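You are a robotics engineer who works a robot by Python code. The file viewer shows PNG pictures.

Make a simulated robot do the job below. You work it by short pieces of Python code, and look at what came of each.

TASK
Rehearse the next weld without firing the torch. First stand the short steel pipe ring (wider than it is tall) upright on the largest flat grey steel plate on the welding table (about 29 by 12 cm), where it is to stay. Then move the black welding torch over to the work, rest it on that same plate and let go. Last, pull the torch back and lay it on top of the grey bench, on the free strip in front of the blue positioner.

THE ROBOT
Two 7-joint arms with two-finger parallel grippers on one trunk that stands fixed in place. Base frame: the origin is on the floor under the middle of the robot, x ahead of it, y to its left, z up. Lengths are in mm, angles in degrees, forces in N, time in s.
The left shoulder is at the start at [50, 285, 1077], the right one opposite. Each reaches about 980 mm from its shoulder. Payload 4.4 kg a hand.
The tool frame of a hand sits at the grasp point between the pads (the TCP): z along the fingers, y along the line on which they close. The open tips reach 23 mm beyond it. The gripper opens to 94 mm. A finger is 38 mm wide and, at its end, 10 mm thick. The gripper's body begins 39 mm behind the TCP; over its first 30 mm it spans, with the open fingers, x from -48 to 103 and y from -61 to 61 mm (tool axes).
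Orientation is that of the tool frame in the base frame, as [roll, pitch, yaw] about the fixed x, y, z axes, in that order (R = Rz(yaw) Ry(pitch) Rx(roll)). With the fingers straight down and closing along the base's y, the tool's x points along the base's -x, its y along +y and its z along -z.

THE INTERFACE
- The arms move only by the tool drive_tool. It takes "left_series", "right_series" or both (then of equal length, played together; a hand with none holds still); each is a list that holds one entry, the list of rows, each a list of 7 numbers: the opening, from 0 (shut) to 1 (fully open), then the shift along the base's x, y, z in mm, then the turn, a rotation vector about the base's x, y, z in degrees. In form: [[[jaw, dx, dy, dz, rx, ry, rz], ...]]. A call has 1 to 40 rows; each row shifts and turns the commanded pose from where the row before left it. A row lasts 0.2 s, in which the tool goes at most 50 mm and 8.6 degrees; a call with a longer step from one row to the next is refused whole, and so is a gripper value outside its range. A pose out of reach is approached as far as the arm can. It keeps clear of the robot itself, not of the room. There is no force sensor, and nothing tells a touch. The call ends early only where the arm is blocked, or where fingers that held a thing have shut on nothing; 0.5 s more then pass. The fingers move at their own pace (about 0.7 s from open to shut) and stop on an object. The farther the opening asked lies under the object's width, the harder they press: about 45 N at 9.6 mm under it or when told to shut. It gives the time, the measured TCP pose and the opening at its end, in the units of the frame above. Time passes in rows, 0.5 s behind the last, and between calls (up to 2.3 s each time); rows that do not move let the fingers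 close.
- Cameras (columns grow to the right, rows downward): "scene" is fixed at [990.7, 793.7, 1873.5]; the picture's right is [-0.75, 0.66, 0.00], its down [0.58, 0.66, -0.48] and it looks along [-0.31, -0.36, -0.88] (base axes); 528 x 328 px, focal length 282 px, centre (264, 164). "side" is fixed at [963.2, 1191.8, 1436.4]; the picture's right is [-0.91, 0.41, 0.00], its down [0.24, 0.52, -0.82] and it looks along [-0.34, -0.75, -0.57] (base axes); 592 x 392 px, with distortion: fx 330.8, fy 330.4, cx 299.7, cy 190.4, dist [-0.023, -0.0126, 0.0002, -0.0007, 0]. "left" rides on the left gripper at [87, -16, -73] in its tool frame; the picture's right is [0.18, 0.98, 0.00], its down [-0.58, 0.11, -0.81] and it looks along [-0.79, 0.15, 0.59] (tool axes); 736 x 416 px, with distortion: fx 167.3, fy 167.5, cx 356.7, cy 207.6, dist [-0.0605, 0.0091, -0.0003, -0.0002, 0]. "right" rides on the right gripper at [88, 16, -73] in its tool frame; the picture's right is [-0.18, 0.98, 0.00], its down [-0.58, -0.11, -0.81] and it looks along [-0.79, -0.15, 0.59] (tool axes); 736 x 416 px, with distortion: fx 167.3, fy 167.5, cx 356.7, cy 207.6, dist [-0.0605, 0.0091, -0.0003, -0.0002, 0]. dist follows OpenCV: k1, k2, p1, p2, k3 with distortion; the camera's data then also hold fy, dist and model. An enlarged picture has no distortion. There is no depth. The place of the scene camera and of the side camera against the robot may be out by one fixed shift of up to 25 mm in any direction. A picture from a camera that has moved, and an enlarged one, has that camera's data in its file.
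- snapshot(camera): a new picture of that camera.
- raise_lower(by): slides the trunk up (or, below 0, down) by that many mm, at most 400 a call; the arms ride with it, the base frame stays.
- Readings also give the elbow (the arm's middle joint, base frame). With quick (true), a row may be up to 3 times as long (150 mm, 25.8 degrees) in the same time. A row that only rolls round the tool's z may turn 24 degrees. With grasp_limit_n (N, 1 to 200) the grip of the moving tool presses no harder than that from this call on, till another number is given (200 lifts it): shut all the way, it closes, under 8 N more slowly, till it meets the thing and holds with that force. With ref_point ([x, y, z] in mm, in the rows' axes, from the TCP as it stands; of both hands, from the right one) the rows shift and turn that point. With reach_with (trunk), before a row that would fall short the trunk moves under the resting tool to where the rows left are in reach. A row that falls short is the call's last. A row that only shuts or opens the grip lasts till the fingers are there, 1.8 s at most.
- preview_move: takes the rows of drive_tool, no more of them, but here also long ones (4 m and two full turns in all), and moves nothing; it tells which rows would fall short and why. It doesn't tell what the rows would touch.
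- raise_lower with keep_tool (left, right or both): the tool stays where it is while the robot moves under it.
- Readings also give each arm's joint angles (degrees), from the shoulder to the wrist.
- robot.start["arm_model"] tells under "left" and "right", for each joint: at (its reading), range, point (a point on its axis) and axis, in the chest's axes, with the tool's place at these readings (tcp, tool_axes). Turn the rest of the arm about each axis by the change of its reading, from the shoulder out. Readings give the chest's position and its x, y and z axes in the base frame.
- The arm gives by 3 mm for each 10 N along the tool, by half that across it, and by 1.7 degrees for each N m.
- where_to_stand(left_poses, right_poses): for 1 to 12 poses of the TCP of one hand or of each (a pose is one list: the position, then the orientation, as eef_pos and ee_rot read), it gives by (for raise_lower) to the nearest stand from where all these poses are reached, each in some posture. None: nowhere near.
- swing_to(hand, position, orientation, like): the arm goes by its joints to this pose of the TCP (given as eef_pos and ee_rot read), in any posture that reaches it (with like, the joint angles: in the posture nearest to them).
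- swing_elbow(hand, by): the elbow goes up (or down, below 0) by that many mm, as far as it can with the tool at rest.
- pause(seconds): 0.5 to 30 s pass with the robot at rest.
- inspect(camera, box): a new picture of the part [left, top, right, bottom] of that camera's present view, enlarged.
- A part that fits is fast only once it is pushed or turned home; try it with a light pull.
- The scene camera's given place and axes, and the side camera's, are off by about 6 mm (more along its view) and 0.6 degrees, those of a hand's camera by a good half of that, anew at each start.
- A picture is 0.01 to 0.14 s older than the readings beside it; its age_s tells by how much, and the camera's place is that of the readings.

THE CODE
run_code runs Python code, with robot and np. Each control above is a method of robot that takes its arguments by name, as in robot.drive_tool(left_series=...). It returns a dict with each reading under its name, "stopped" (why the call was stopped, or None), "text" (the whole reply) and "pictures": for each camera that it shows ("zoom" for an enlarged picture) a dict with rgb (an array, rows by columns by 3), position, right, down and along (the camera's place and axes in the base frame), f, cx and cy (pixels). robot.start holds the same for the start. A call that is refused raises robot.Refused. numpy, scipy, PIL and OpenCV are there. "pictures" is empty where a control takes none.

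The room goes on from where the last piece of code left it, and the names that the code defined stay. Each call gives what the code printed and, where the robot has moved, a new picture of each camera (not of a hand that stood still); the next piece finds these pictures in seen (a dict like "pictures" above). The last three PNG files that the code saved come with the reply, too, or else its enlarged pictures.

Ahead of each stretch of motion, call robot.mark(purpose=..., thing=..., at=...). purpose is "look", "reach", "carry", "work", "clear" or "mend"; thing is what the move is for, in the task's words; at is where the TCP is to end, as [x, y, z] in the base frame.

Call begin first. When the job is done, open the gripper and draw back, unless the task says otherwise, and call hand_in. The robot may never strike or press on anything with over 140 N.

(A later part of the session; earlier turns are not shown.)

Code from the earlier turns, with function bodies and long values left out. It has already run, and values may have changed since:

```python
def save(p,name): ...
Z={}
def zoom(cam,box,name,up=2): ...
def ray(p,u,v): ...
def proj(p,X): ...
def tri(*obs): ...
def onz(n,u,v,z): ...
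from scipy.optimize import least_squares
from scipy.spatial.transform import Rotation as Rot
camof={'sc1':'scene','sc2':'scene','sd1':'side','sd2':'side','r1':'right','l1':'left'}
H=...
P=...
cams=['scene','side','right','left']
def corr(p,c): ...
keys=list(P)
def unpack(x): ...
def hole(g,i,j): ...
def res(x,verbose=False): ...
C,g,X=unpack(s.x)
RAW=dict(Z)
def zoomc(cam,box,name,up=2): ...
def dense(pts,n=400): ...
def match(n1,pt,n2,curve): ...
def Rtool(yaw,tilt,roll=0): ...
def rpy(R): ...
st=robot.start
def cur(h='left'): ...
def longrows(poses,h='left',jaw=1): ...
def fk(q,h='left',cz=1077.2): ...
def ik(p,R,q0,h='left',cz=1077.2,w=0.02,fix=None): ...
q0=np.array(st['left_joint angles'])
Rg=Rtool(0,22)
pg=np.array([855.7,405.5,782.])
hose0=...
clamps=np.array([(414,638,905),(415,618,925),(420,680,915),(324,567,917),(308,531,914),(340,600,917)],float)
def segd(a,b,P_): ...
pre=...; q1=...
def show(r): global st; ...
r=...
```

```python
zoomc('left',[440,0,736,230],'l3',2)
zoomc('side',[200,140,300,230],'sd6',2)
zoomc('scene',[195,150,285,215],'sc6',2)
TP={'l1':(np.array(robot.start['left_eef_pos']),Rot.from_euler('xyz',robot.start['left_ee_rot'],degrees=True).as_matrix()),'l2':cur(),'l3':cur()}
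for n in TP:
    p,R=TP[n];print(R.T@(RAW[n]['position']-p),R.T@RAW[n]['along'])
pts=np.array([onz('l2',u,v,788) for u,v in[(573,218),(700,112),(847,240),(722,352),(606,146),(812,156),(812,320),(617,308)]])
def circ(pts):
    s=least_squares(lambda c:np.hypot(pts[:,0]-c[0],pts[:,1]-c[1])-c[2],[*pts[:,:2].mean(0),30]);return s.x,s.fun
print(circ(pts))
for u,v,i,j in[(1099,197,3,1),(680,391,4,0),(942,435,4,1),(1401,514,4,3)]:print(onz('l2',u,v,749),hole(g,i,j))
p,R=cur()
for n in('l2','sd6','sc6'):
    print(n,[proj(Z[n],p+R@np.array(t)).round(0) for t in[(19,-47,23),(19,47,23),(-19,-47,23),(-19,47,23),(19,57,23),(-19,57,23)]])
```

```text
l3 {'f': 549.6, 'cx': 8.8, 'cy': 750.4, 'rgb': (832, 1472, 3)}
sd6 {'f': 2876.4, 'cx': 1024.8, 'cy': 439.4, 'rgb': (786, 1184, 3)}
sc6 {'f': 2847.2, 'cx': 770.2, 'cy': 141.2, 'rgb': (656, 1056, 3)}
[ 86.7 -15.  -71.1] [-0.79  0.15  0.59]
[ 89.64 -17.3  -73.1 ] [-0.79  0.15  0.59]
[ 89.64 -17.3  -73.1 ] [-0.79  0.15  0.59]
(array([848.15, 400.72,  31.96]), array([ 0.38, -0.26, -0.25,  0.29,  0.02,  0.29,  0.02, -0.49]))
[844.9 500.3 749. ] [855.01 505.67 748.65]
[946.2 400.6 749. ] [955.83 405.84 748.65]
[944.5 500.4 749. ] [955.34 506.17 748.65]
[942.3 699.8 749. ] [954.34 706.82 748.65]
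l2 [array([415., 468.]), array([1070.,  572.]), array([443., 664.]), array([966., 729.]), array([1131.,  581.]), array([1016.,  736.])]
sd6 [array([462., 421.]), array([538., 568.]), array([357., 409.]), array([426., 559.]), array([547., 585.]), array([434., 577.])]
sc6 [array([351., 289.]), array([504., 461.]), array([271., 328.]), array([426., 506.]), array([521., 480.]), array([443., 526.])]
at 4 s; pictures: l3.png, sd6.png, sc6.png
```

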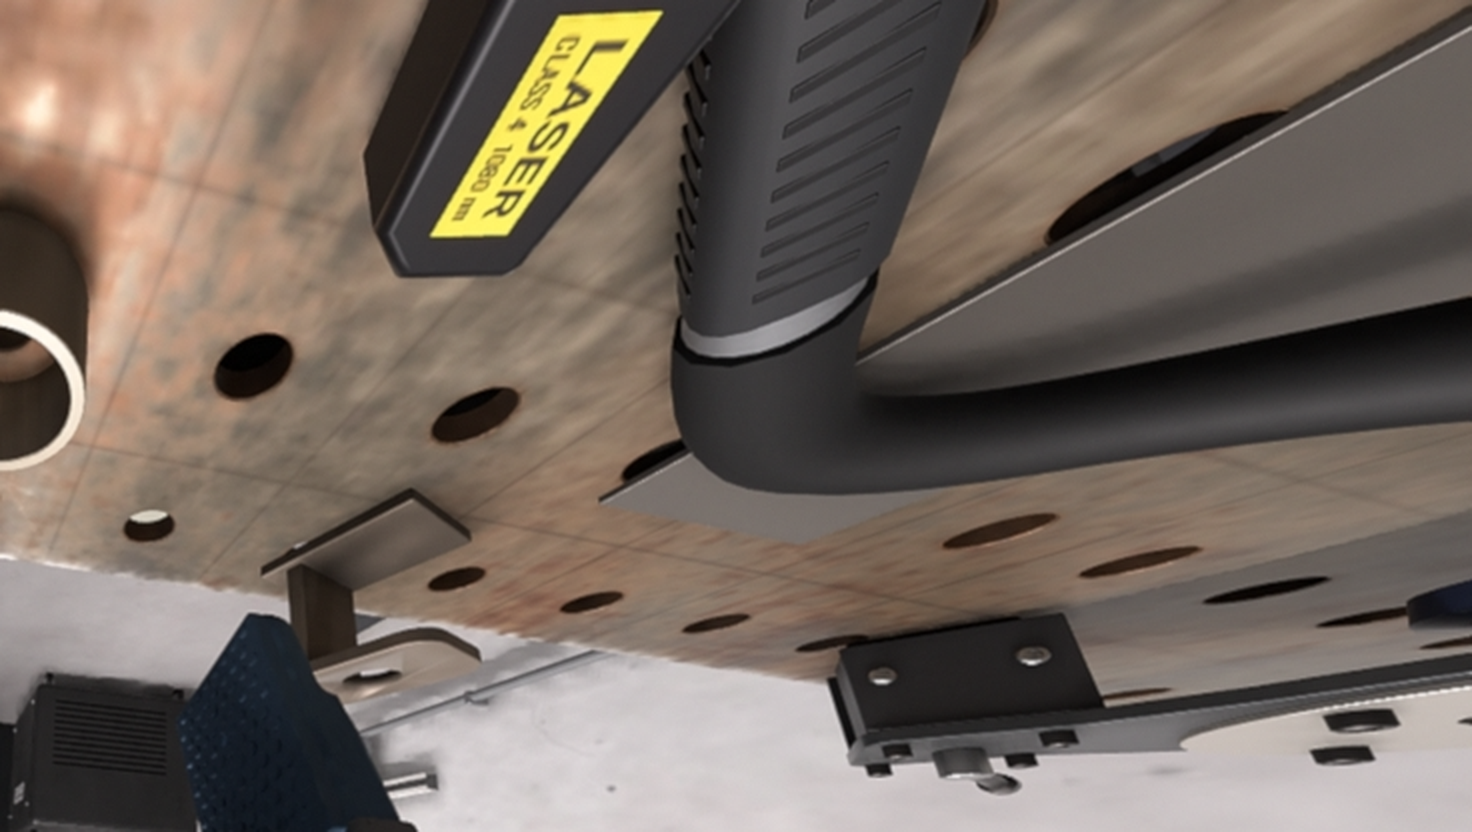

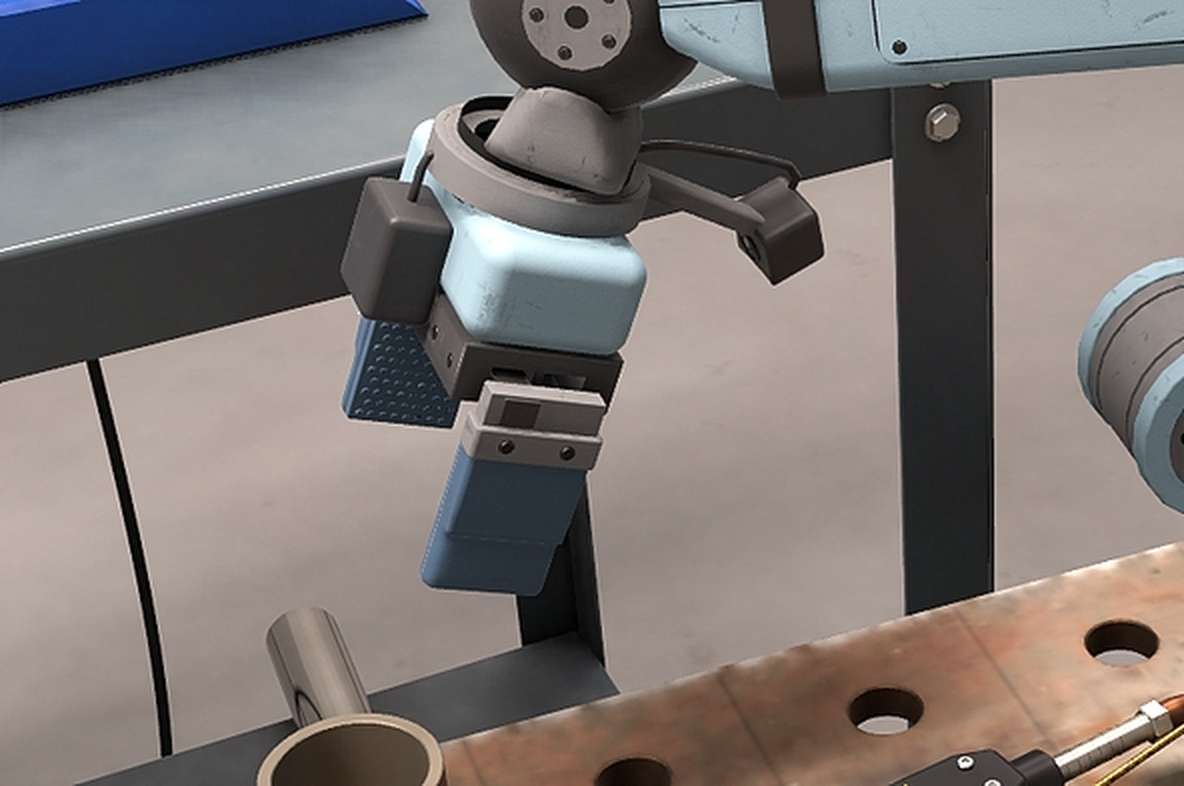

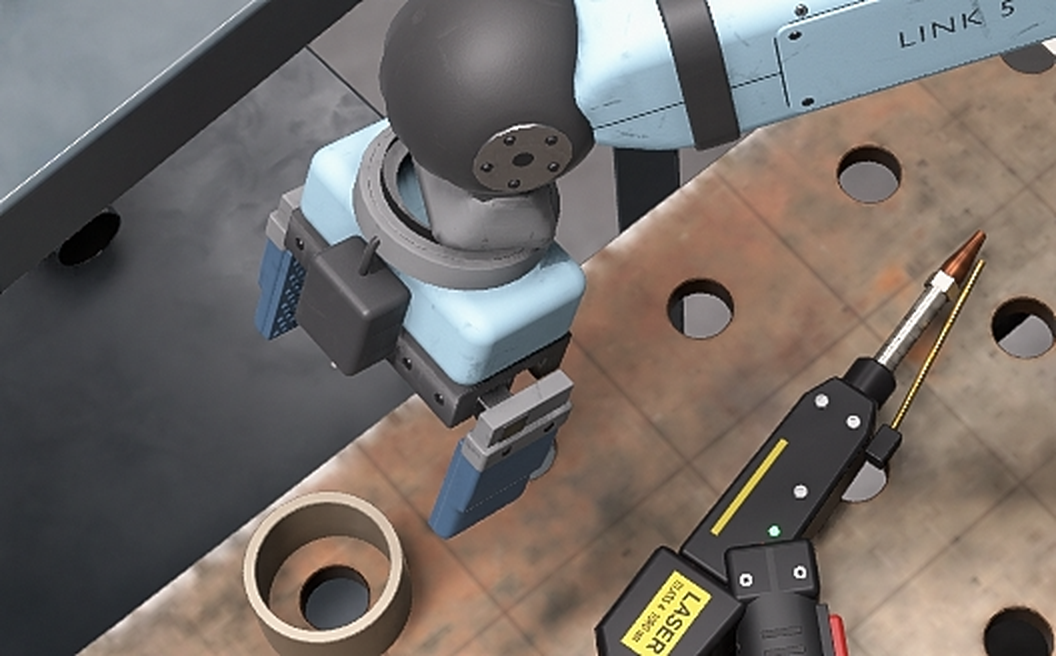

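```python
camof.update({'l2':'left2','l3':'left2','sd6':'side','sc6':'scene'})
H2=H+[('l2',1099,197,3,1),('l2',680,391,4,0),('l2',942,435,4,1),('l2',1401,514,4,3),('l3',476,414,3,2),('l3',592,602,4,4),('l3',716,624,4,5),('l3',1001,532,2,5),('l3',1140,562,2,6)]
P2={k:list(v) for k,v in P.items()}
P2['pB'].append(('l3',599,499))
ringpx=[(573,218),(700,112),(847,240),(722,352),(606,146),(812,156),(812,320),(617,308)]
G=[('sd6',425,589,(-19,57,23)),('sc6',444,539,(-19,57,23)),('sd6',541,596,(19,57,23)),('sd6',348,419,(-19,-47,23)),('sc6',270,340,(-19,-47,23))]
pT=np.array([800.3,407.2,920.]);RT=Rg
def camset(x):
    sh=x[:3];C={c:x[3+6*i:9+6*i].copy() for i,c in enumerate(cams)}
    C['scene'][:3]+=sh;C['side'][:3]+=sh
    m=C['left'].copy();R1=TP['l1'][1]
    C['mount']=m
    C['left']=np.r_[R1@m[:3],R1@m[3:]]+x[32:38];C['left2']=np.r_[RT@m[:3],RT@m[3:]]+x[38:44]
    return C,x[27:32],x[45:].reshape(-1,3)
def res2(x,verbose=False):
    C,g,X=camset(x);Q={n:corr(RAW[n],C[camof[n]]) for n in camof};r=[]
    for n,u,v,i,j in H2:
        e=(proj(Q[n],hole(g,i,j))-[u,v]);r+=list(e/1.5)
        if verbose and np.abs(e).max()>2.5:print(n,i,j,e)
    for k,Xk in zip(keys,X):
        for n,u,v in P2[k]:
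            e=proj(Q[n],Xk)-[u,v];r+=list(e/1.5)
            if verbose and np.abs(e).max()>2.5:print(n,k,e)
    for n,u,v,t in G:
        e=proj(Q[n],pT+RT@np.array(t))-[u,v];r+=list(e/5)
        if verbose:print(n,t,e)
    for u,v in ringpx:
        o,d=ray(Q['l2'],u,v);w=o+d*(X[0][2]-o[2])/d[2];r.append((np.linalg.norm(w-X[0])-x[44])/.5)
    r+=list(x[:3]/14)
    for i,c in enumerate(cams):
        s=1 if i<2 else .55
        r+=list(x[3+6*i:6+6*i]/(4*s))+list(x[6+6*i:9+6*i]/(.5*s))
    r+=list(x[32:44]/np.array([1.5,1.5,1.5,.1,.1,.1]*2))
    r.append((g[4]-100)/1)
    return np.array(r)
x0=np.r_[np.zeros(27),g,np.zeros(12),32,X.ravel()]
s=least_squares(res2,x0,loss='soft_l1')
C,g,X=camset(s.x);res2(s.x,True)
print(s.x[:3],C,g,s.x[44])
cov=np.linalg.inv(s.jac.T@s.jac);print(np.sqrt(np.diag(cov))[27:32])
for k,Xk in zip(keys,X):print(k,Xk)
for n in RAW:
    c=camof.get(n) or {'sc':'scene','sd':'side'}.get(n[:2])
    if c: Z[n]=corr(RAW[n],C[c])
W=dict(zip(keys,X))
print(tri(('sc3',1243,438),('sd3',1084,389),('r1',505,335)),tri(('sc3',980,497),('sd3',829,385)),tri(('sc3',720,260),('sd3',719,252)))
```

```text
l2 3 1 [-1.92 30.45]
l2 4 0 [ -0.2  -12.16]
l2 4 1 [-19.45   0.16]
l2 4 3 [-96.42   9.8 ]
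l3 3 2 [-48.73  30.33]
l3 4 4 [-97.61   7.17]
l3 4 5 [-131.74    6.03]
l3 2 5 [135.7  -86.01]
l3 2 6 [ 75.14 -67.29]
sc1 ring [-31.29  -1.53]
sd1 ring [-31.04  -0.77]
r1 ring [-19.97   7.74]
l1 ring [-14.62   3.  ]
sc2 pA [-2.87 -0.21]
sd2 pB [3.18 0.64]
l3 pB [-82.59  22.8 ]
sd6 (-19, 57, 23) [ 2.55 -1.19]
sc6 (-19, 57, 23) [-2.7  -1.45]
sd6 (19, 57, 23) [ 0.11 -0.  ]
sd6 (-19, -47, 23) [1.44 0.14]
sc6 (-19, -47, 23) [-2.49 -1.13]
[-10.45   4.77   9.31] {'scene': array([-10.42,   7.23,   7.43,   0.8 ,   0.11,  -0.12]), 'side': array([-11.18,   2.86,  12.17,  -0.54,   0.27,   0.06]), 'right': array([-4.53, -0.39,  0.11,  0.02,  0.29,  0.04]), 'left': array([ 5.06, -3.39, -1.34,  0.53, -0.17, -0.36]), 'mount': array([-4.93, -4.05, -0.25, -0.84, -0.23,  0.23]), 'left2': array([  4.78, -36.44,   6.48,   2.38,  -0.36,   6.93])} [552.36 403.12 751.5    0.05  99.63] 34.0916748762793
[1.39 1.64 1.83 0.19 0.38]
ring [859.71 393.43 786.68]
tip [541.77 462.82 769.61]
s1 [651.89 479.82 785.99]
s2 [648.46 495.56 786.25]
s3 [685.33 504.09 786.23]
led [704.58 509.51 785.61]
s4 [727.2  518.25 788.04]
s5 [709.09 530.23 787.97]
pA [587.66 700.04 757.88]
pB [874.71 701.03 753.75]
pC [874.91 823.45 754.06]
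(array([544.7, 252.6, 950.2]), [1.3, 1.0, 2.1]) (array([742. , 158.9, 951.2]), [0.3, 0.3]) (array([ 767.8, -198.2,  953.7]), [0.0, 0.0])
at 4 s; pictures: none, as the robot has not moved
```

```python
for n,u,v,i,j in H2[len(H):]:
    o,d=ray(RAW[n],u,v);print(n,i,j,(o+d*(749-o[2])/d[2]).round(0))
H2=H+[h for h in H2[len(H):] if h[3]!=2]
s=least_squares(res2,x0,x_scale='jac')
C,g,X=camset(s.x);res2(s.x,True)
print(s.cost,s.x[:3],C,g,s.x[44])
cov=np.linalg.inv(s.jac.T@s.jac);print(np.sqrt(np.diag(cov))[27:32])
for k,Xk in zip(keys,X):print(k,Xk)
for n in RAW:
    c=camof.get(n) or {'sc':'scene','sd':'side'}.get(n[:2])
    if c: Z[n]=corr(RAW[n],C[c])
W=dict(zip(keys,X))
print(tri(('sc3',1243,438),('sd3',1084,389),('r1',505,335)),tri(('sc3',980,497),('sd3',829,385)),tri(('sc3',720,260),('sd3',719,252)))
```

```text
l2 3 1 [845. 500. 749.]
l2 4 0 [946. 401. 749.]
l2 4 1 [945. 500. 749.]
l2 4 3 [942. 700. 749.]
l3 3 2 [843. 600. 749.]
l3 4 4 [941. 799. 749.]
l3 4 5 [941. 899. 749.]
l3 2 5 [841. 899. 749.]
l3 2 6 [840. 996. 749.]
sc2 pA [-2.94 -0.22]
sd6 (-19, 57, 23) [ 2.03 -0.47]
sc6 (-19, 57, 23) [-1.59  0.16]
sd6 (19, 57, 23) [-0.08  0.92]
sd6 (-19, -47, 23) [1.11 0.23]
sc6 (-19, -47, 23) [-1.36 -0.18]
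29.663996564502373 [-10.08   3.97   7.3 ] {'scene': array([-9.02,  7.51,  4.41,  0.71,  0.25, -0.02]), 'side': array([-11.97,   0.77,  10.78,  -0.53,   0.34,   0.13]), 'right': array([-4.08, -1.08,  0.14, -0.09,  0.3 ,  0.12]), 'left': array([ 4.07, -0.36, -1.7 , -0.01, -0.24, -0.39]), 'mount': array([-3.48,  0.69,  1.61, -0.03, -0.22,  0.35]), 'left2': array([ 5.03,  2.06, -0.41,  0.21, -0.24, -0.31])} [552.05 401.16 750.93   0.15  99.57] 31.497762932118807
[0.96 1.27 1.44 0.13 0.26]
ring [851.29 402.4  790.93]
tip [541.48 461.13 769.26]
s1 [651.53 478.32 785.59]
s2 [648.07 493.99 785.82]
s3 [684.91 502.6  785.8 ]
led [704.12 508.02 785.14]
s4 [726.71 516.8  787.55]
s5 [708.6  528.74 787.48]
pA [586.86 697.97 757.1 ]
pB [874.79 699.03 753.17]
pC [873.78 821.77 753.41]
(array([545. , 251.3, 949.8]), [1.1, 1.1, 1.9]) (array([742.2, 157.8, 950.4]), [0.2, 0.2]) (array([ 768.4, -200.1,  952.3]), [0.2, 0.2])
at 4 s; pictures: none, as the robot has not moved
```

```python
hose0=hose0+np.array([-3,-5,2]);hoseD=dense(hose0,200)
BOX={'fingers':lambda o:[((-19,o/2,-39),(19,o/2+14,23)),((-19,-o/2-14,-39),(19,-o/2,23))]}
def gboxes(o):return BOX['fingers'](o)+[((-27,-61,-105),(27,61,-39)),((-48,-22,-100),(0,22,-50)),((-40,-40,-200),(40,40,-95)),((75,-32,-95),(106,0,-58))]
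def gdist(p,R,pts,o=80):
    L=(np.array(pts)-p)@R;return min(np.linalg.norm(np.maximum(0,np.maximum(np.array(a)-L,L-np.array(b))),axis=1).min() for a,b in gboxes(o))
a=tri(('sc2',584,188),('l1',1222,345));print('T web near end',a)
web=np.linspace(a[0],(572,900,788),40)
for xy in[(632,760),(635,770),(635,778)]:
    for yaw in(25,35,45,55):
        R=Rtool(yaw,22);p=np.array([*xy,789.])
        print(xy,yaw,'hose',round(min(gdist(p+[0,0,h],R,hoseD) for h in(0,20,40))-16),'web',round(gdist(p,R,web)),'clamp',round(gdist(p,R,clamps)))
from scipy.spatial.transform import Slerp
from scipy.interpolate import PchipInterpolator
CMD={'left':(np.array([800,407,920.]),Rg),'right':(np.array([509,47.5,1184.3]),Rtool(0,0))}
def path(wps,jaw,h='left',v=40,w=7,vend=10,vstart=14,start=None):
    p0,R0=start or CMD[h]
    Ps=np.array([p0]+[np.array(a,float) for a,_ in wps]);Rs=Rot.from_matrix([R0]+[b for _,b in wps])
    seg=[max(np.linalg.norm(Ps[i+1]-Ps[i]),np.degrees((Rs[i+1]*Rs[i].inv()).magnitude())*v/w,1e-3) for i in range(len(wps))]
    S=np.r_[0,np.cumsum(seg)];fp=PchipInterpolator(S,Ps);fr=Slerp(S,Rs)
    ss=[0.];acc=10
    while ss[-1]<S[-1]:
        s_=ss[-1];ss.append(s_+min(v,np.sqrt(vstart**2+2*acc*s_),max(vend,np.sqrt(vend**2+2*acc*max(0,S[-1]-s_))-acc*1.3)))
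    ss=np.minimum(np.array(ss)*S[-1]/ss[-1],S[-1]);PP=fp(ss);RR=fr(ss);rows=[]
    for i in range(len(ss)-1):
        j=jaw(ss[i+1]/S[-1]) if callable(jaw) else jaw
        rows.append([float(x) for x in(j,*(PP[i+1]-PP[i]),*(RR[i+1]*RR[i].inv()).as_rotvec(degrees=True))])
    A=np.array(rows)
    if np.linalg.norm(A[:,1:4],axis=1).max()>49.5 or np.linalg.norm(A[:,4:],axis=1).max()>8.5:return path(wps,jaw,h,v*.92,w*.92,vend,vstart,start)
    return rows
def go(rows,h='left',**kw):
    r=robot.drive_tool(**{h+'_series':[rows]},**kw);p,R=CMD[h]
    for a in rows:p=p+np.array(a[1:4]);R=Rot.from_rotvec(a[4:],degrees=True).as_matrix()@R
    CMD[h]=(p,R);show(r);print('cmd',p,rpy(R));return r
pg=np.array([848.5,402.4,784.5])
rows=path([(pg+[-14,0,45],Rg),(pg,Rg)],1.0);print(np.array(rows))
print(robot.preview_move(left_series=[rows])['text'])
```

```text
T web near end (array([581.7, 751.5, 796.8]), [0.1, 0.1])
(632, 760) 25 hose -5 web 10 clamp 122
(632, 760) 35 hose 4 web 3 clamp 117
(632, 760) 45 hose 12 web 0 clamp 117
(632, 760) 55 hose 13 web 0 clamp 123
(635, 770) 25 hose -14 web 13 clamp 126
(635, 770) 35 hose -6 web 7 clamp 124
(635, 770) 45 hose 2 web 2 clamp 123
(635, 770) 55 hose 3 web 0 clamp 128
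(635, 778) 25 hose -16 web 14 clamp 129
(635, 778) 35 hose -11 web 7 clamp 128
(635, 778) 45 hose -6 web 3 clamp 126
(635, 778) 55 hose -5 web 0 clamp 129
[[  1.     5.32  -1.05 -12.6    0.     0.     0.  ]
 [  1.     7.98  -1.45 -19.75   0.     0.     0.  ]
 [  1.    10.44  -1.47 -27.56   0.     0.     0.  ]
 [  1.     9.03  -0.61 -25.52   0.     0.     0.  ]
 [  1.     6.23  -0.02 -18.75   0.     0.     0.  ]
 [  1.     3.93   0.   -12.56   0.     0.     0.  ]
 [  1.     2.82   0.    -9.36   0.     0.     0.  ]
 [  1.     2.75   0.    -9.39   0.     0.     0.  ]]
every row is in reach
at 4 s; pictures: scene, side
```

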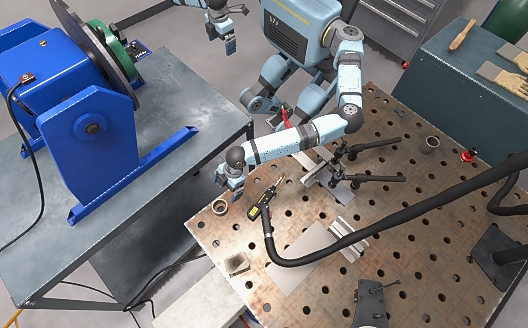

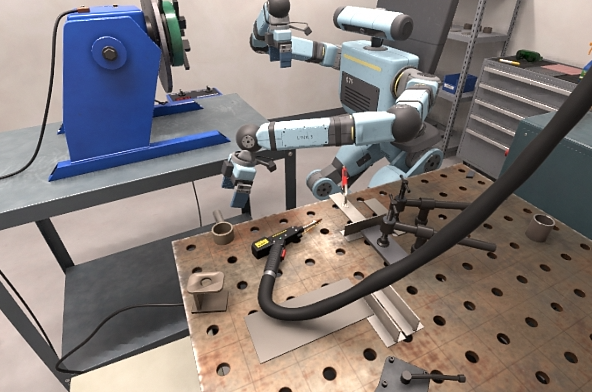

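```python
def gboxes(o):return [((-19,o/2,-39),(19,o/2+12,23)),((-19,-o/2-12,-39),(19,-o/2,23)),((-24,-58,-100),(24,58,-39)),((-48,-20,-95),(0,20,-50)),((-38,-38,-200),(38,38,-95)),((75,-32,-95),(106,0,-58))]
for tilt in(22,28):
  for xy in[(640,745),(648,748),(648,756),(655,750)]:
    for yaw in(50,60,70):
        R=Rtool(yaw,tilt);p=np.array([*xy,790.])-3*np.array([np.cos(np.radians(yaw)),np.sin(np.radians(yaw)),0])
        q,e=ik(p,R,[82,70,-100,66,77,-54,60],fix=lambda q,pts:(q[2]+102));pts=fk(q)[2]
        print(tilt,xy,yaw,'hose',round(min(gdist(p-R[:,2]*h,R,hoseD,76) for h in(0,20,40,60))-17),'web',round(gdist(p,R,web,76)),'arm-clamp',round(segd(pts[3],pts[5],clamps)),q.round(0),pts[3].round(0))
```

```text
22 (640, 745) 50 hose 26 web 4 arm-clamp 76 [  84.   69. -102.   69.   75.  -60.   57.] [ 217.  671. 1056.]
22 (640, 745) 60 hose 29 web 4 arm-clamp 78 [  84.   68. -102.   68.   73.  -63.   68.] [ 225.  667. 1055.]
22 (640, 745) 70 hose 32 web 7 arm-clamp 81 [  84.   66. -102.   66.   72.  -67.   77.] [ 235.  662. 1054.]
22 (648, 748) 50 hose 21 web 11 arm-clamp 78 [  84.   68. -102.   67.   76.  -59.   56.] [ 225.  667. 1055.]
22 (648, 748) 60 hose 23 web 10 arm-clamp 80 [  84.   67. -102.   66.   74.  -63.   66.] [ 233.  663. 1054.]
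22 (648, 748) 70 hose 26 web 13 arm-clamp 83 [  84.   65. -102.   64.   73.  -67.   76.] [ 243.  658. 1053.]
22 (648, 756) 50 hose 13 web 12 arm-clamp 78 [  84.   68. -102.   65.   77.  -59.   55.] [ 225.  667. 1054.]
22 (648, 756) 60 hose 16 web 10 arm-clamp 80 [  84.   67. -102.   64.   75.  -63.   65.] [ 234.  662. 1054.]
22 (648, 756) 70 hose 19 web 11 arm-clamp 82 [  84.   65. -102.   63.   74.  -66.   75.] [ 244.  657. 1053.]
22 (655, 750) 50 hose 17 web 18 arm-clamp 80 [  84.   67. -102.   65.   77.  -59.   55.] [ 232.  663. 1054.]
22 (655, 750) 60 hose 19 web 17 arm-clamp 82 [  84.   65. -102.   64.   75.  -63.   66.] [ 241.  659. 1053.]
22 (655, 750) 70 hose 22 web 19 arm-clamp 84 [  84.   64. -102.   62.   74.  -66.   75.] [ 250.  654. 1052.]
28 (640, 745) 50 hose 33 web 2 arm-clamp 69 [  83.   70. -102.   72.   67.  -57.   63.] [ 208.  674. 1055.]
28 (640, 745) 60 hose 35 web 4 arm-clamp 72 [  84.   69. -102.   71.   66.  -61.   73.] [ 219.  669. 1054.]
28 (640, 745) 70 hose 36 web 7 arm-clamp 76 [  84.   67. -102.   69.   65.  -66.   83.] [ 231.  664. 1053.]
28 (648, 748) 50 hose 27 web 10 arm-clamp 71 [  83.   69. -102.   70.   68.  -56.   62.] [ 216.  671. 1054.]
28 (648, 748) 60 hose 30 web 9 arm-clamp 74 [  84.   68. -102.   69.   66.  -61.   72.] [ 227.  666. 1053.]
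28 (648, 748) 70 hose 29 web 13 arm-clamp 78 [  84.   66. -102.   67.   66.  -66.   82.] [ 239.  660. 1052.]
28 (648, 756) 50 hose 20 web 11 arm-clamp 71 [  83.   69. -102.   69.   69.  -56.   61.] [ 216.  671. 1054.]
28 (648, 756) 60 hose 22 web 9 arm-clamp 74 [  83.   68. -102.   68.   67.  -60.   71.] [ 227.  666. 1053.]
28 (648, 756) 70 hose 24 web 11 arm-clamp 77 [  83.   66. -102.   66.   66.  -65.   80.] [ 239.  660. 1051.]
28 (655, 750) 50 hose 23 web 17 arm-clamp 73 [  83.   68. -102.   68.   69.  -56.   61.] [ 223.  668. 1053.]
28 (655, 750) 60 hose 26 web 16 arm-clamp 76 [  84.   67. -102.   67.   67.  -61.   71.] [ 234.  662. 1052.]
28 (655, 750) 70 hose 24 web 19 arm-clamp 80 [  84.   65. -102.   65.   66.  -65.   81.] [ 246.  656. 1051.]
at 4 s; pictures: none, as the robot has not moved
```

```python
robot.mark(purpose='reach',thing='short steel pipe ring',at=[float(a) for a in pg])
r=go(rows+[[0.,0,0,0,0,0,0]])
zoomc('side',[180,185,280,260],'t1',2)
```

```text
None 7.2 [849.4, 403.0, 783.6] [-179.9, 22.0, -179.9] 63.6 [83.2, 32.8, -100.3, 49.7, 87.1, -54.7, 20.2] [410.3, 497.8, 1032.6] [-0.1, 0.6, 1077.5]
cmd [848.5 402.4 784.5] [180.  22. 180.]
t1 {'f': 3444.2, 'cx': 1320.0, 'cy': 56.6, 'rgb': (786, 1184, 3)}
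at 7 s; pictures: scene, left, side, t1.png
```

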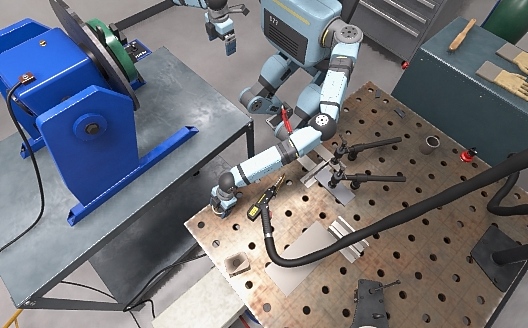

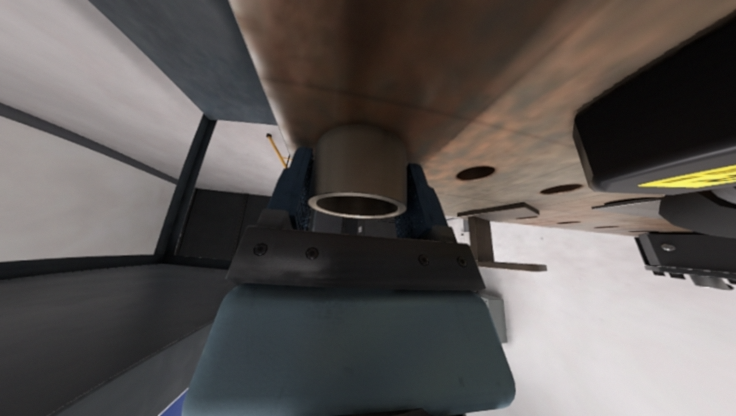

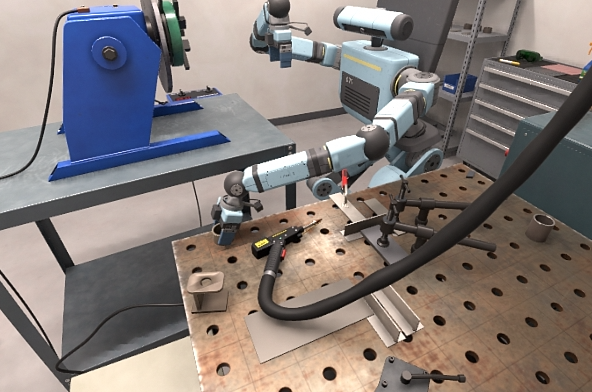

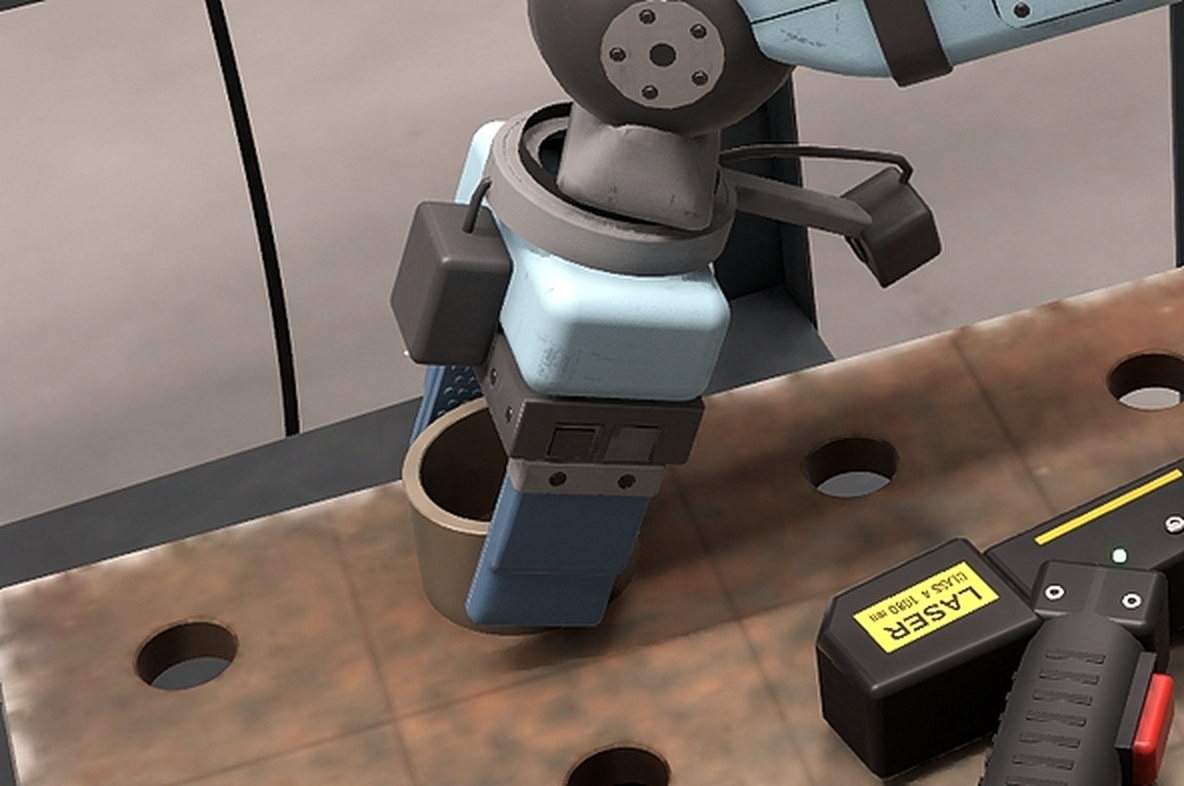

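```python
def simrows(rows,h='left',pr=2,hose=None):
    p,R=CMD[h];q=np.array(st[h+'_joint angles']);out=[]
    for i,a in enumerate(rows):
        p=p+np.array(a[1:4]);R=Rot.from_rotvec(a[4:],degrees=True).as_matrix()@R
        q,e=ik(p,R,q,h,cz=st['chest position'][2]);pts=fk(q,h,st['chest position'][2])[2]
        c=min(segd(pts[3],pts[5],clamps),segd(pts[1],pts[3],clamps));out.append((p,R,q,pts,c))
        if pr and(i%pr==0 or i==len(rows)-1):print(i,p.round(0),q.round(0),round(e,1),'elb',pts[3].round(0),'clamp',round(c),'hose',round(gdist(p,R,hoseD)-17))
    return out
Rp=Rtool(62,22)
pp=np.array([645.7,744.5,790.])
rows=path([([838,408,850],Rtool(3,22)),([745,540,875],Rtool(32,22)),([650,675,855],Rtool(58,22)),([637,728,825],Rp)],0.0)
o=simrows(rows)
t=robot.preview_move(left_series=[rows])['text'];print(t)
if t.startswith('every') and min(a[4] for a in o)>75:
    robot.mark(purpose='carry',thing='short steel pipe ring',at=[float(a) for a in pp])
    r=go(rows)
    zoomc('side',[280,200,420,330],'t1',2)
    zoomc('scene',[270,160,380,260],'t2',2)
    zoomc('left',[200,20,560,260],'t3',2)
```

```text
0 [847. 403. 802.] [  85.   34. -100.   51.   87.  -56.   21.] 0.0 elb [ 409.  501. 1041.] clamp 154 hose 150
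2 [838. 408. 850.] [  89.   36. -101.   56.   86.  -60.   26.] 0.0 elb [ 400.  519. 1067.] clamp 166 hose 152
4 [802. 455. 868.] [  92.   43. -103.   65.   81.  -63.   42.] 0.0 elb [ 368.  560. 1084.] clamp 168 hose 114
6 [750. 533. 875.] [  94.   53. -105.   72.   78.  -66.   54.] 0.0 elb [ 318.  609. 1092.] clamp 153 hose 80
8 [700. 597. 871.] [  95.   61. -106.   77.   75.  -69.   64.] 0.0 elb [ 271.  643. 1092.] clamp 139 hose 78
10 [657. 659. 859.] [  95.   67. -107.   78.   73.  -70.   72.] 0.0 elb [ 233.  663. 1087.] clamp 125 hose 85
12 [643. 699. 844.] [  94.   68. -107.   75.   73.  -69.   72.] 0.0 elb [ 222.  669. 1083.] clamp 118 hose 68
14 [638. 719. 831.] [  92.   69. -108.   73.   74.  -67.   72.] 0.0 elb [ 221.  669. 1078.] clamp 111 hose 57
15 [637. 728. 825.] [  92.   69. -108.   72.   74.  -67.   71.] 0.0 elb [ 221.  669. 1077.] clamp 106 hose 47
every row is in reach
None 10.8 [635.8, 729.3, 825.2] [180.0, 21.8, -118.2] 63.6 [92.2, 68.5, -108.3, 71.5, 74.7, -66.4, 70.9] [221.8, 669.5, 1079.2] [0.1, 1.0, 1077.3]
cmd [637. 728. 825.] [-180.   22. -118.]
t1 {'f': 1976.0, 'cx': 288.0, 'cy': -57.6, 'rgb': (786, 1184, 3)}
t2 {'f': 1850.6, 'cx': 127.8, 'cy': 26.2, 'rgb': (656, 1056, 3)}
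t3 {'f': 525.0, 'cx': 652.6, 'cy': 652.6, 'rgb': (832, 1472, 3)}
at 11 s; pictures: scene, left, side, t1.png, t2.png, t3.png
```

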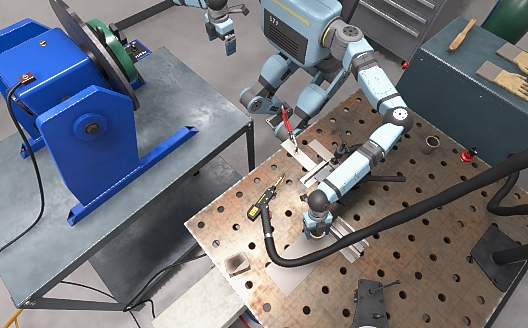

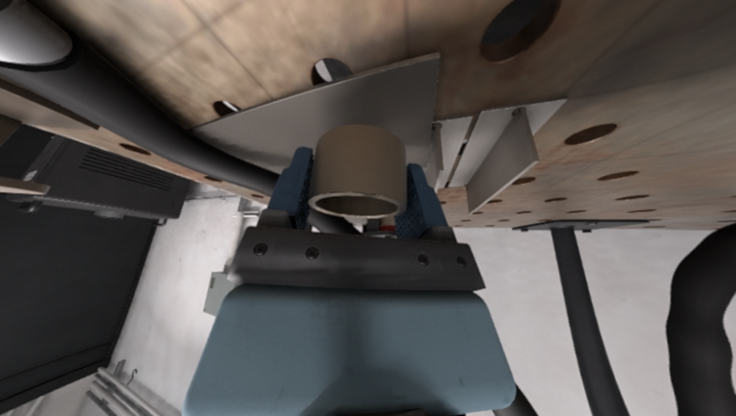

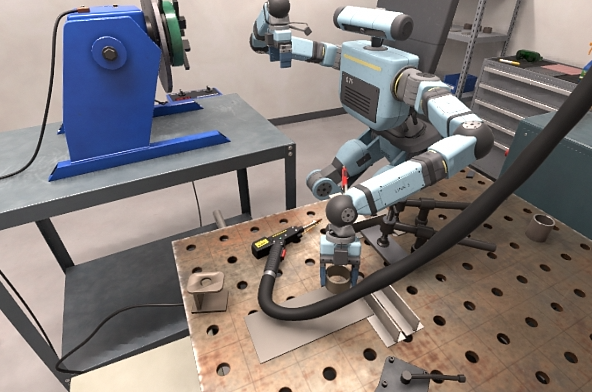

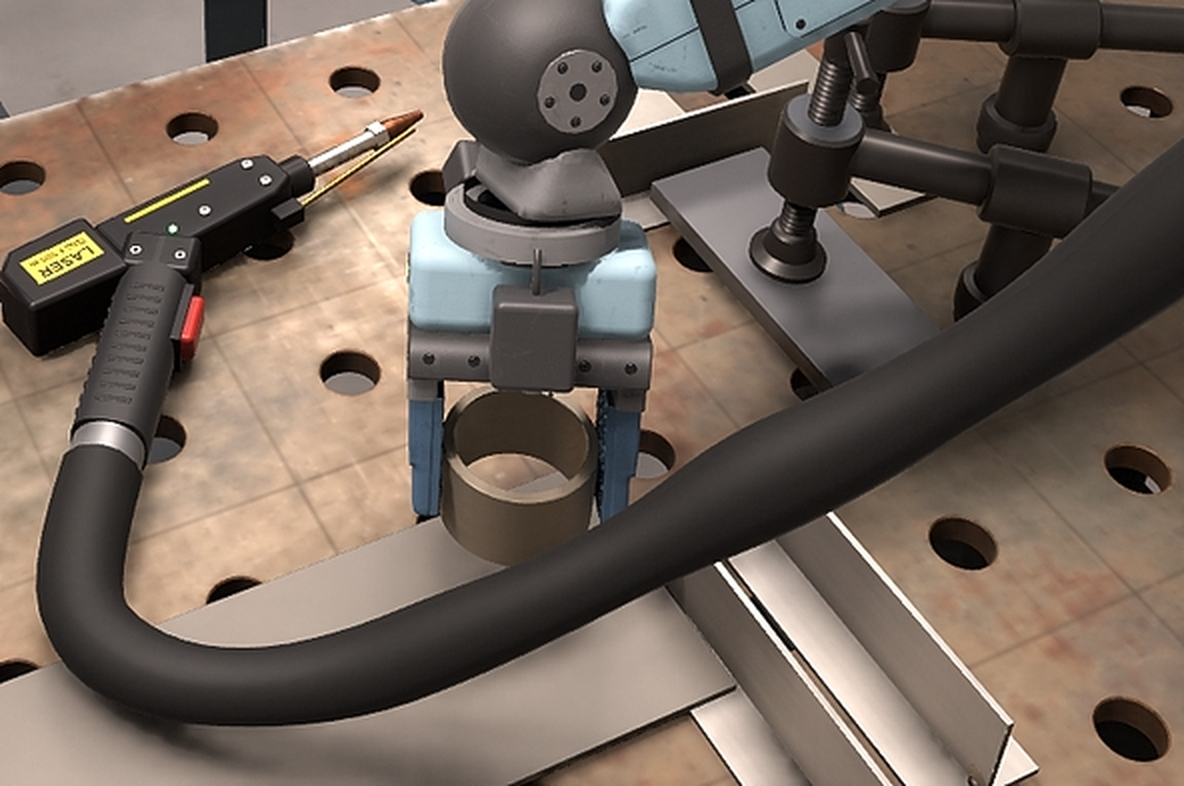

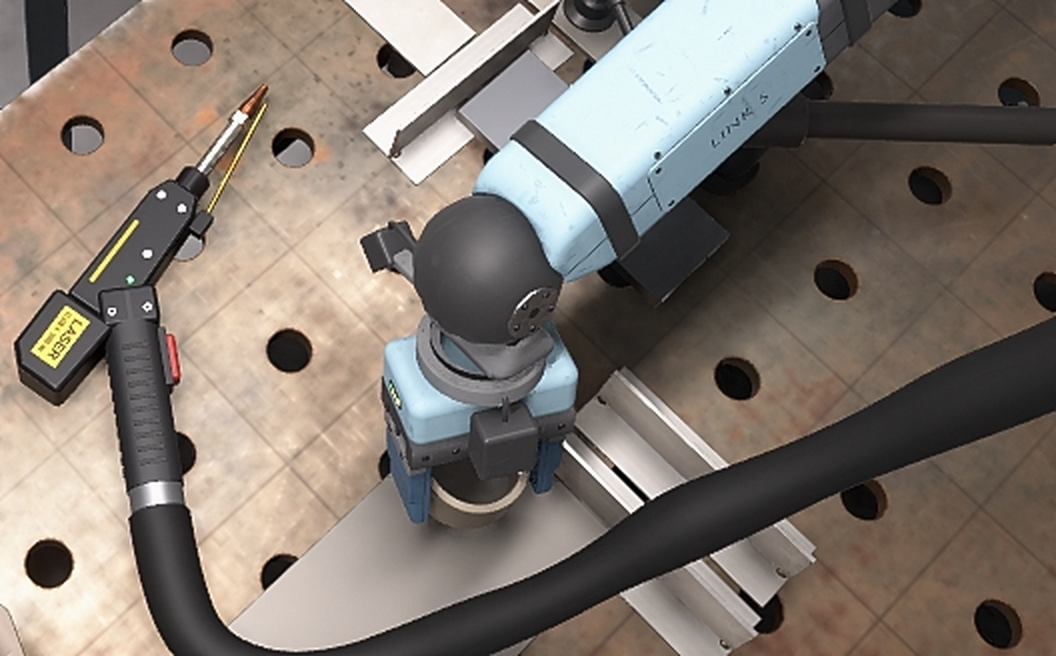

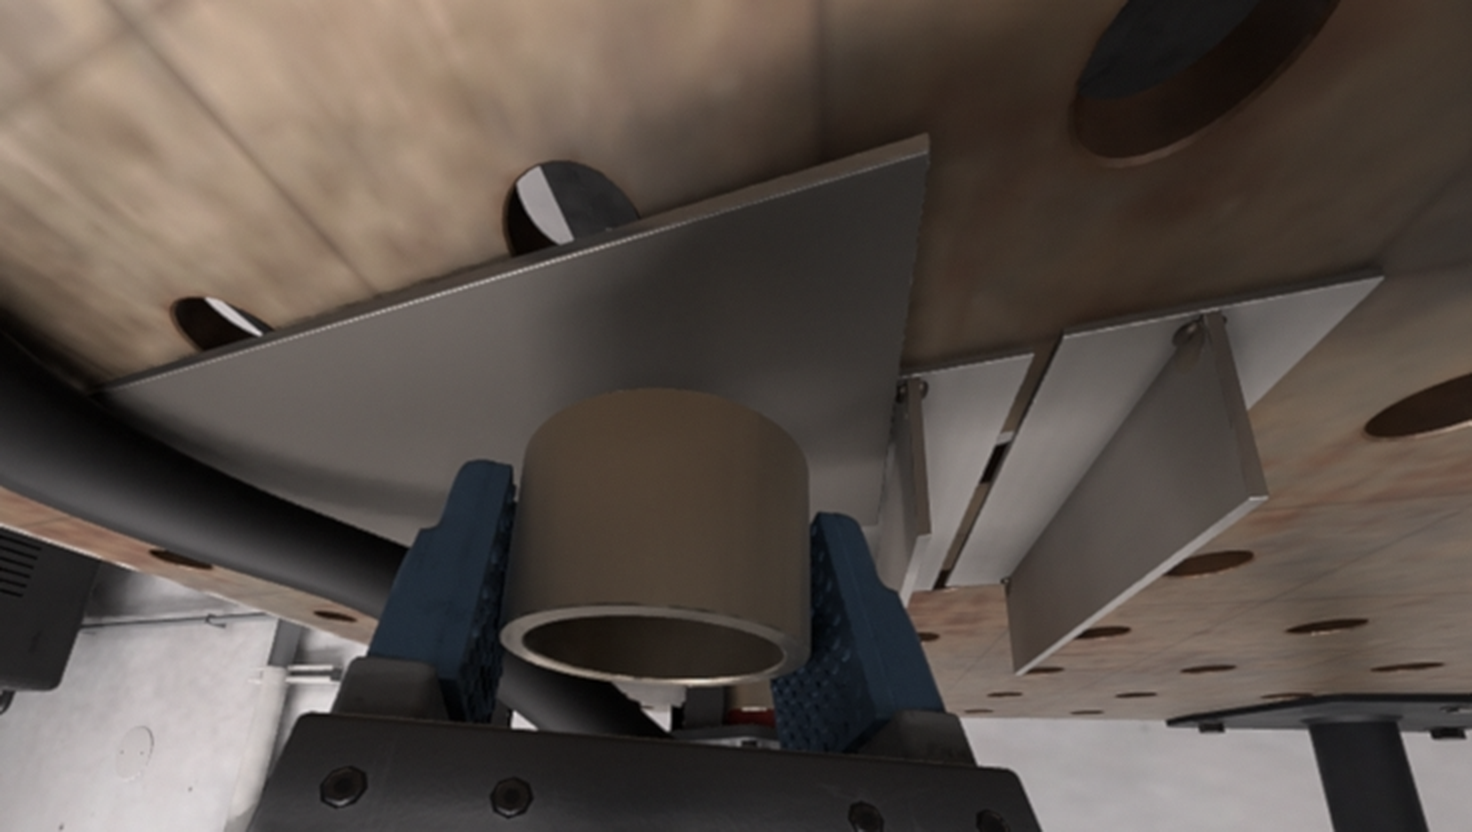

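```python
def handcorr(name):
    R=cur()[1];m=C['mount'];Z[name]=corr(RAW[name],np.r_[R@m[:3],R@m[3:]])
handcorr('t3')
print(onz('t3',929,153,755.5),tri(('t3',929,153),('sc2',511,151),('sd2',661,122)),tri(('t3',924,533),('sc2',584,188)))
a=onz('sc1',668,247,785.5);b=onz('sc1',530,415,785.5);print(a,b,np.degrees(np.arctan2(*(b-a)[1::-1])))
a=onz('sc1',637,303,785.5);b=onz('sc1',566,400,785.5);print(a,b,np.degrees(np.arctan2(*(b-a)[1::-1])))
m=(W['s1']+W['s2'])/2;print(m,np.degrees(np.arctan2(*(m-W['tip'])[1::-1])))
th0=12.5;ex=np.array([np.cos(np.radians(th0)),np.sin(np.radians(th0)),0]);ey=np.array([-ex[1],ex[0],0]);T0=np.array([m[0],m[1],751.])
def tf(X):return np.array([(X-T0)@ex,(X-T0)@ey,X[2]-751]).round(1)
for n,(u,v),z in [('body top front',(668,247),785.5),('body top rear',(530,415),785.5),('body bottom front',(730,297),785.5),('body bottom rear',(647,405),785.5),('front',(692,237),785.5),('front2',(728,266),785.5),('rear1',(506,416),789),('rear2',(441,497),789),('rear3',(444,531),789),('rear4',(508,578),789),('rear5',(592,478),789),('wire blk',(748,287),774),('wire blk',(762,297),774),('wire blk',(740,325),774),('trig1',(696,487),776),('trig2',(704,560),776),('neck',(667,408),787.5),('neck',(673,462),787.5),('neck',(577,415),787.5),('wiretip',(843,116),770)]:
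    print(n,tf(onz('sc1',u,v,z)))
for k in W:print(k,tf(W[k]))
print('collar',tf(tri(('sc2',219,240),('sd2',206,100))[0]))
print('blk',tf(tri(('sc1',740,325),('sd1',921,312))[0]),tf(tri(('sc1',762,297),('sd1',958,291))[0]),'neck',tf(tri(('sc1',667,408),('sd1',786,341))[0]))
```

```text
[585.1 701.4 755.5] (array([586.3, 699.1, 758.6]), [0.7, 0.5, 1.0]) (array([581.8, 751.7, 797.9]), [0.2, 0.2])
[650.  471.5 785.5] [737.  488.7 785.5] 11.18322817036081
[675.2 481.2 785.5] [722.6 493.3 785.5] 14.320305491078464
[649.8  486.16 785.71] 13.011916599889144
body top front [ -3.  -14.4  34.5]
body top rear [ 85.7 -16.4  34.5]
body bottom front [-0.1 17.8 34.5]
body bottom rear [55.7 17.7 34.5]
front [-12.1  -9.3  34.5]
front2 [-10.4   9.5  34.5]
rear1 [ 92.5 -22.7  38. ]
rear2 [132.9 -23.1  38. ]
rear3 [142.8 -14.   38. ]
rear4 [143.   16.4  38. ]
rear5 [92.9 18.7 38. ]
wire blk [-12.   18.8  23. ]
wire blk [-11.8  25.7  23. ]
wire blk [ 3.2 25.5 23. ]
trig1 [68.6 50.5 25. ]
trig2 [90.3 69.6 25. ]
neck [52.8 25.  36.5]
neck [69.1 39.5 36.5]
neck [75.6 -1.4 36.5]
wiretip [-98.9   6.1  19. ]
ring [ 178.6 -125.4   39.9]
tip [-111.2   -1.    18.3]
s1 [-0.  -8.  34.6]
s2 [ 0.   8.  34.8]
s3 [37.8  8.5 34.8]
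led [57.8  9.6 34.1]
s4 [81.7 13.3 36.5]
s5 [66.6 28.8 36.5]
pA [-15.6 220.4   6.1]
pB [265.7 159.1   2.2]
pC [291.3 279.2   2.4]
collar [153.6  99.1  24.8]
blk [ 2.4 25.  20.5] [-11.9  25.4  21.9] neck [52.5 24.9 35.9]
at 11 s; pictures: none, as the robot has not moved
```

```python
pp=np.array([645.,744.5,788.3])
rows=path([([643.5,742,802],Rp),(pp,Rp)],0.0,vend=5,vstart=12)
robot.mark(purpose='carry',thing='short steel pipe ring',at=[float(a) for a in pp])
r=go(rows)
robot.mark(purpose='clear',thing='short steel pipe ring',at=[632,712,850])
r=go([[0.84,0,0,0,0,0,0]])
zoomc('side',[290,230,400,330],'t1',2)
zoomc('left',[200,20,560,260],'t3',2)
```

```text
None 12.4 [644.9, 744.1, 791.0] [179.9, 21.9, -118.4] 63.6 [88.9, 65.9, -109.8, 65.6, 76.8, -61.6, 68.9] [239.5, 661.1, 1069.3] [-0.9, -1.0, 1078.3]
cmd [645.  744.5 788.3] [-180.   22. -118.]
None 13.1 [644.7, 742.9, 789.2] [179.7, 21.9, -118.0] 78.5 [88.7, 65.8, -109.8, 65.6, 76.7, -61.7, 69.5] [236.7, 660.1, 1066.2] [-0.6, -0.7, 1078.1]
cmd [645.  744.5 788.3] [-180.   22. -118.]
t1 {'f': 2568.2, 'cx': 237.0, 'cy': -308.0, 'rgb': (786, 1184, 3)}
t3 {'f': 525.0, 'cx': 652.6, 'cy': 652.6, 'rgb': (832, 1472, 3)}
at 13 s; pictures: scene, left, side, t1.png, t3.png
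```

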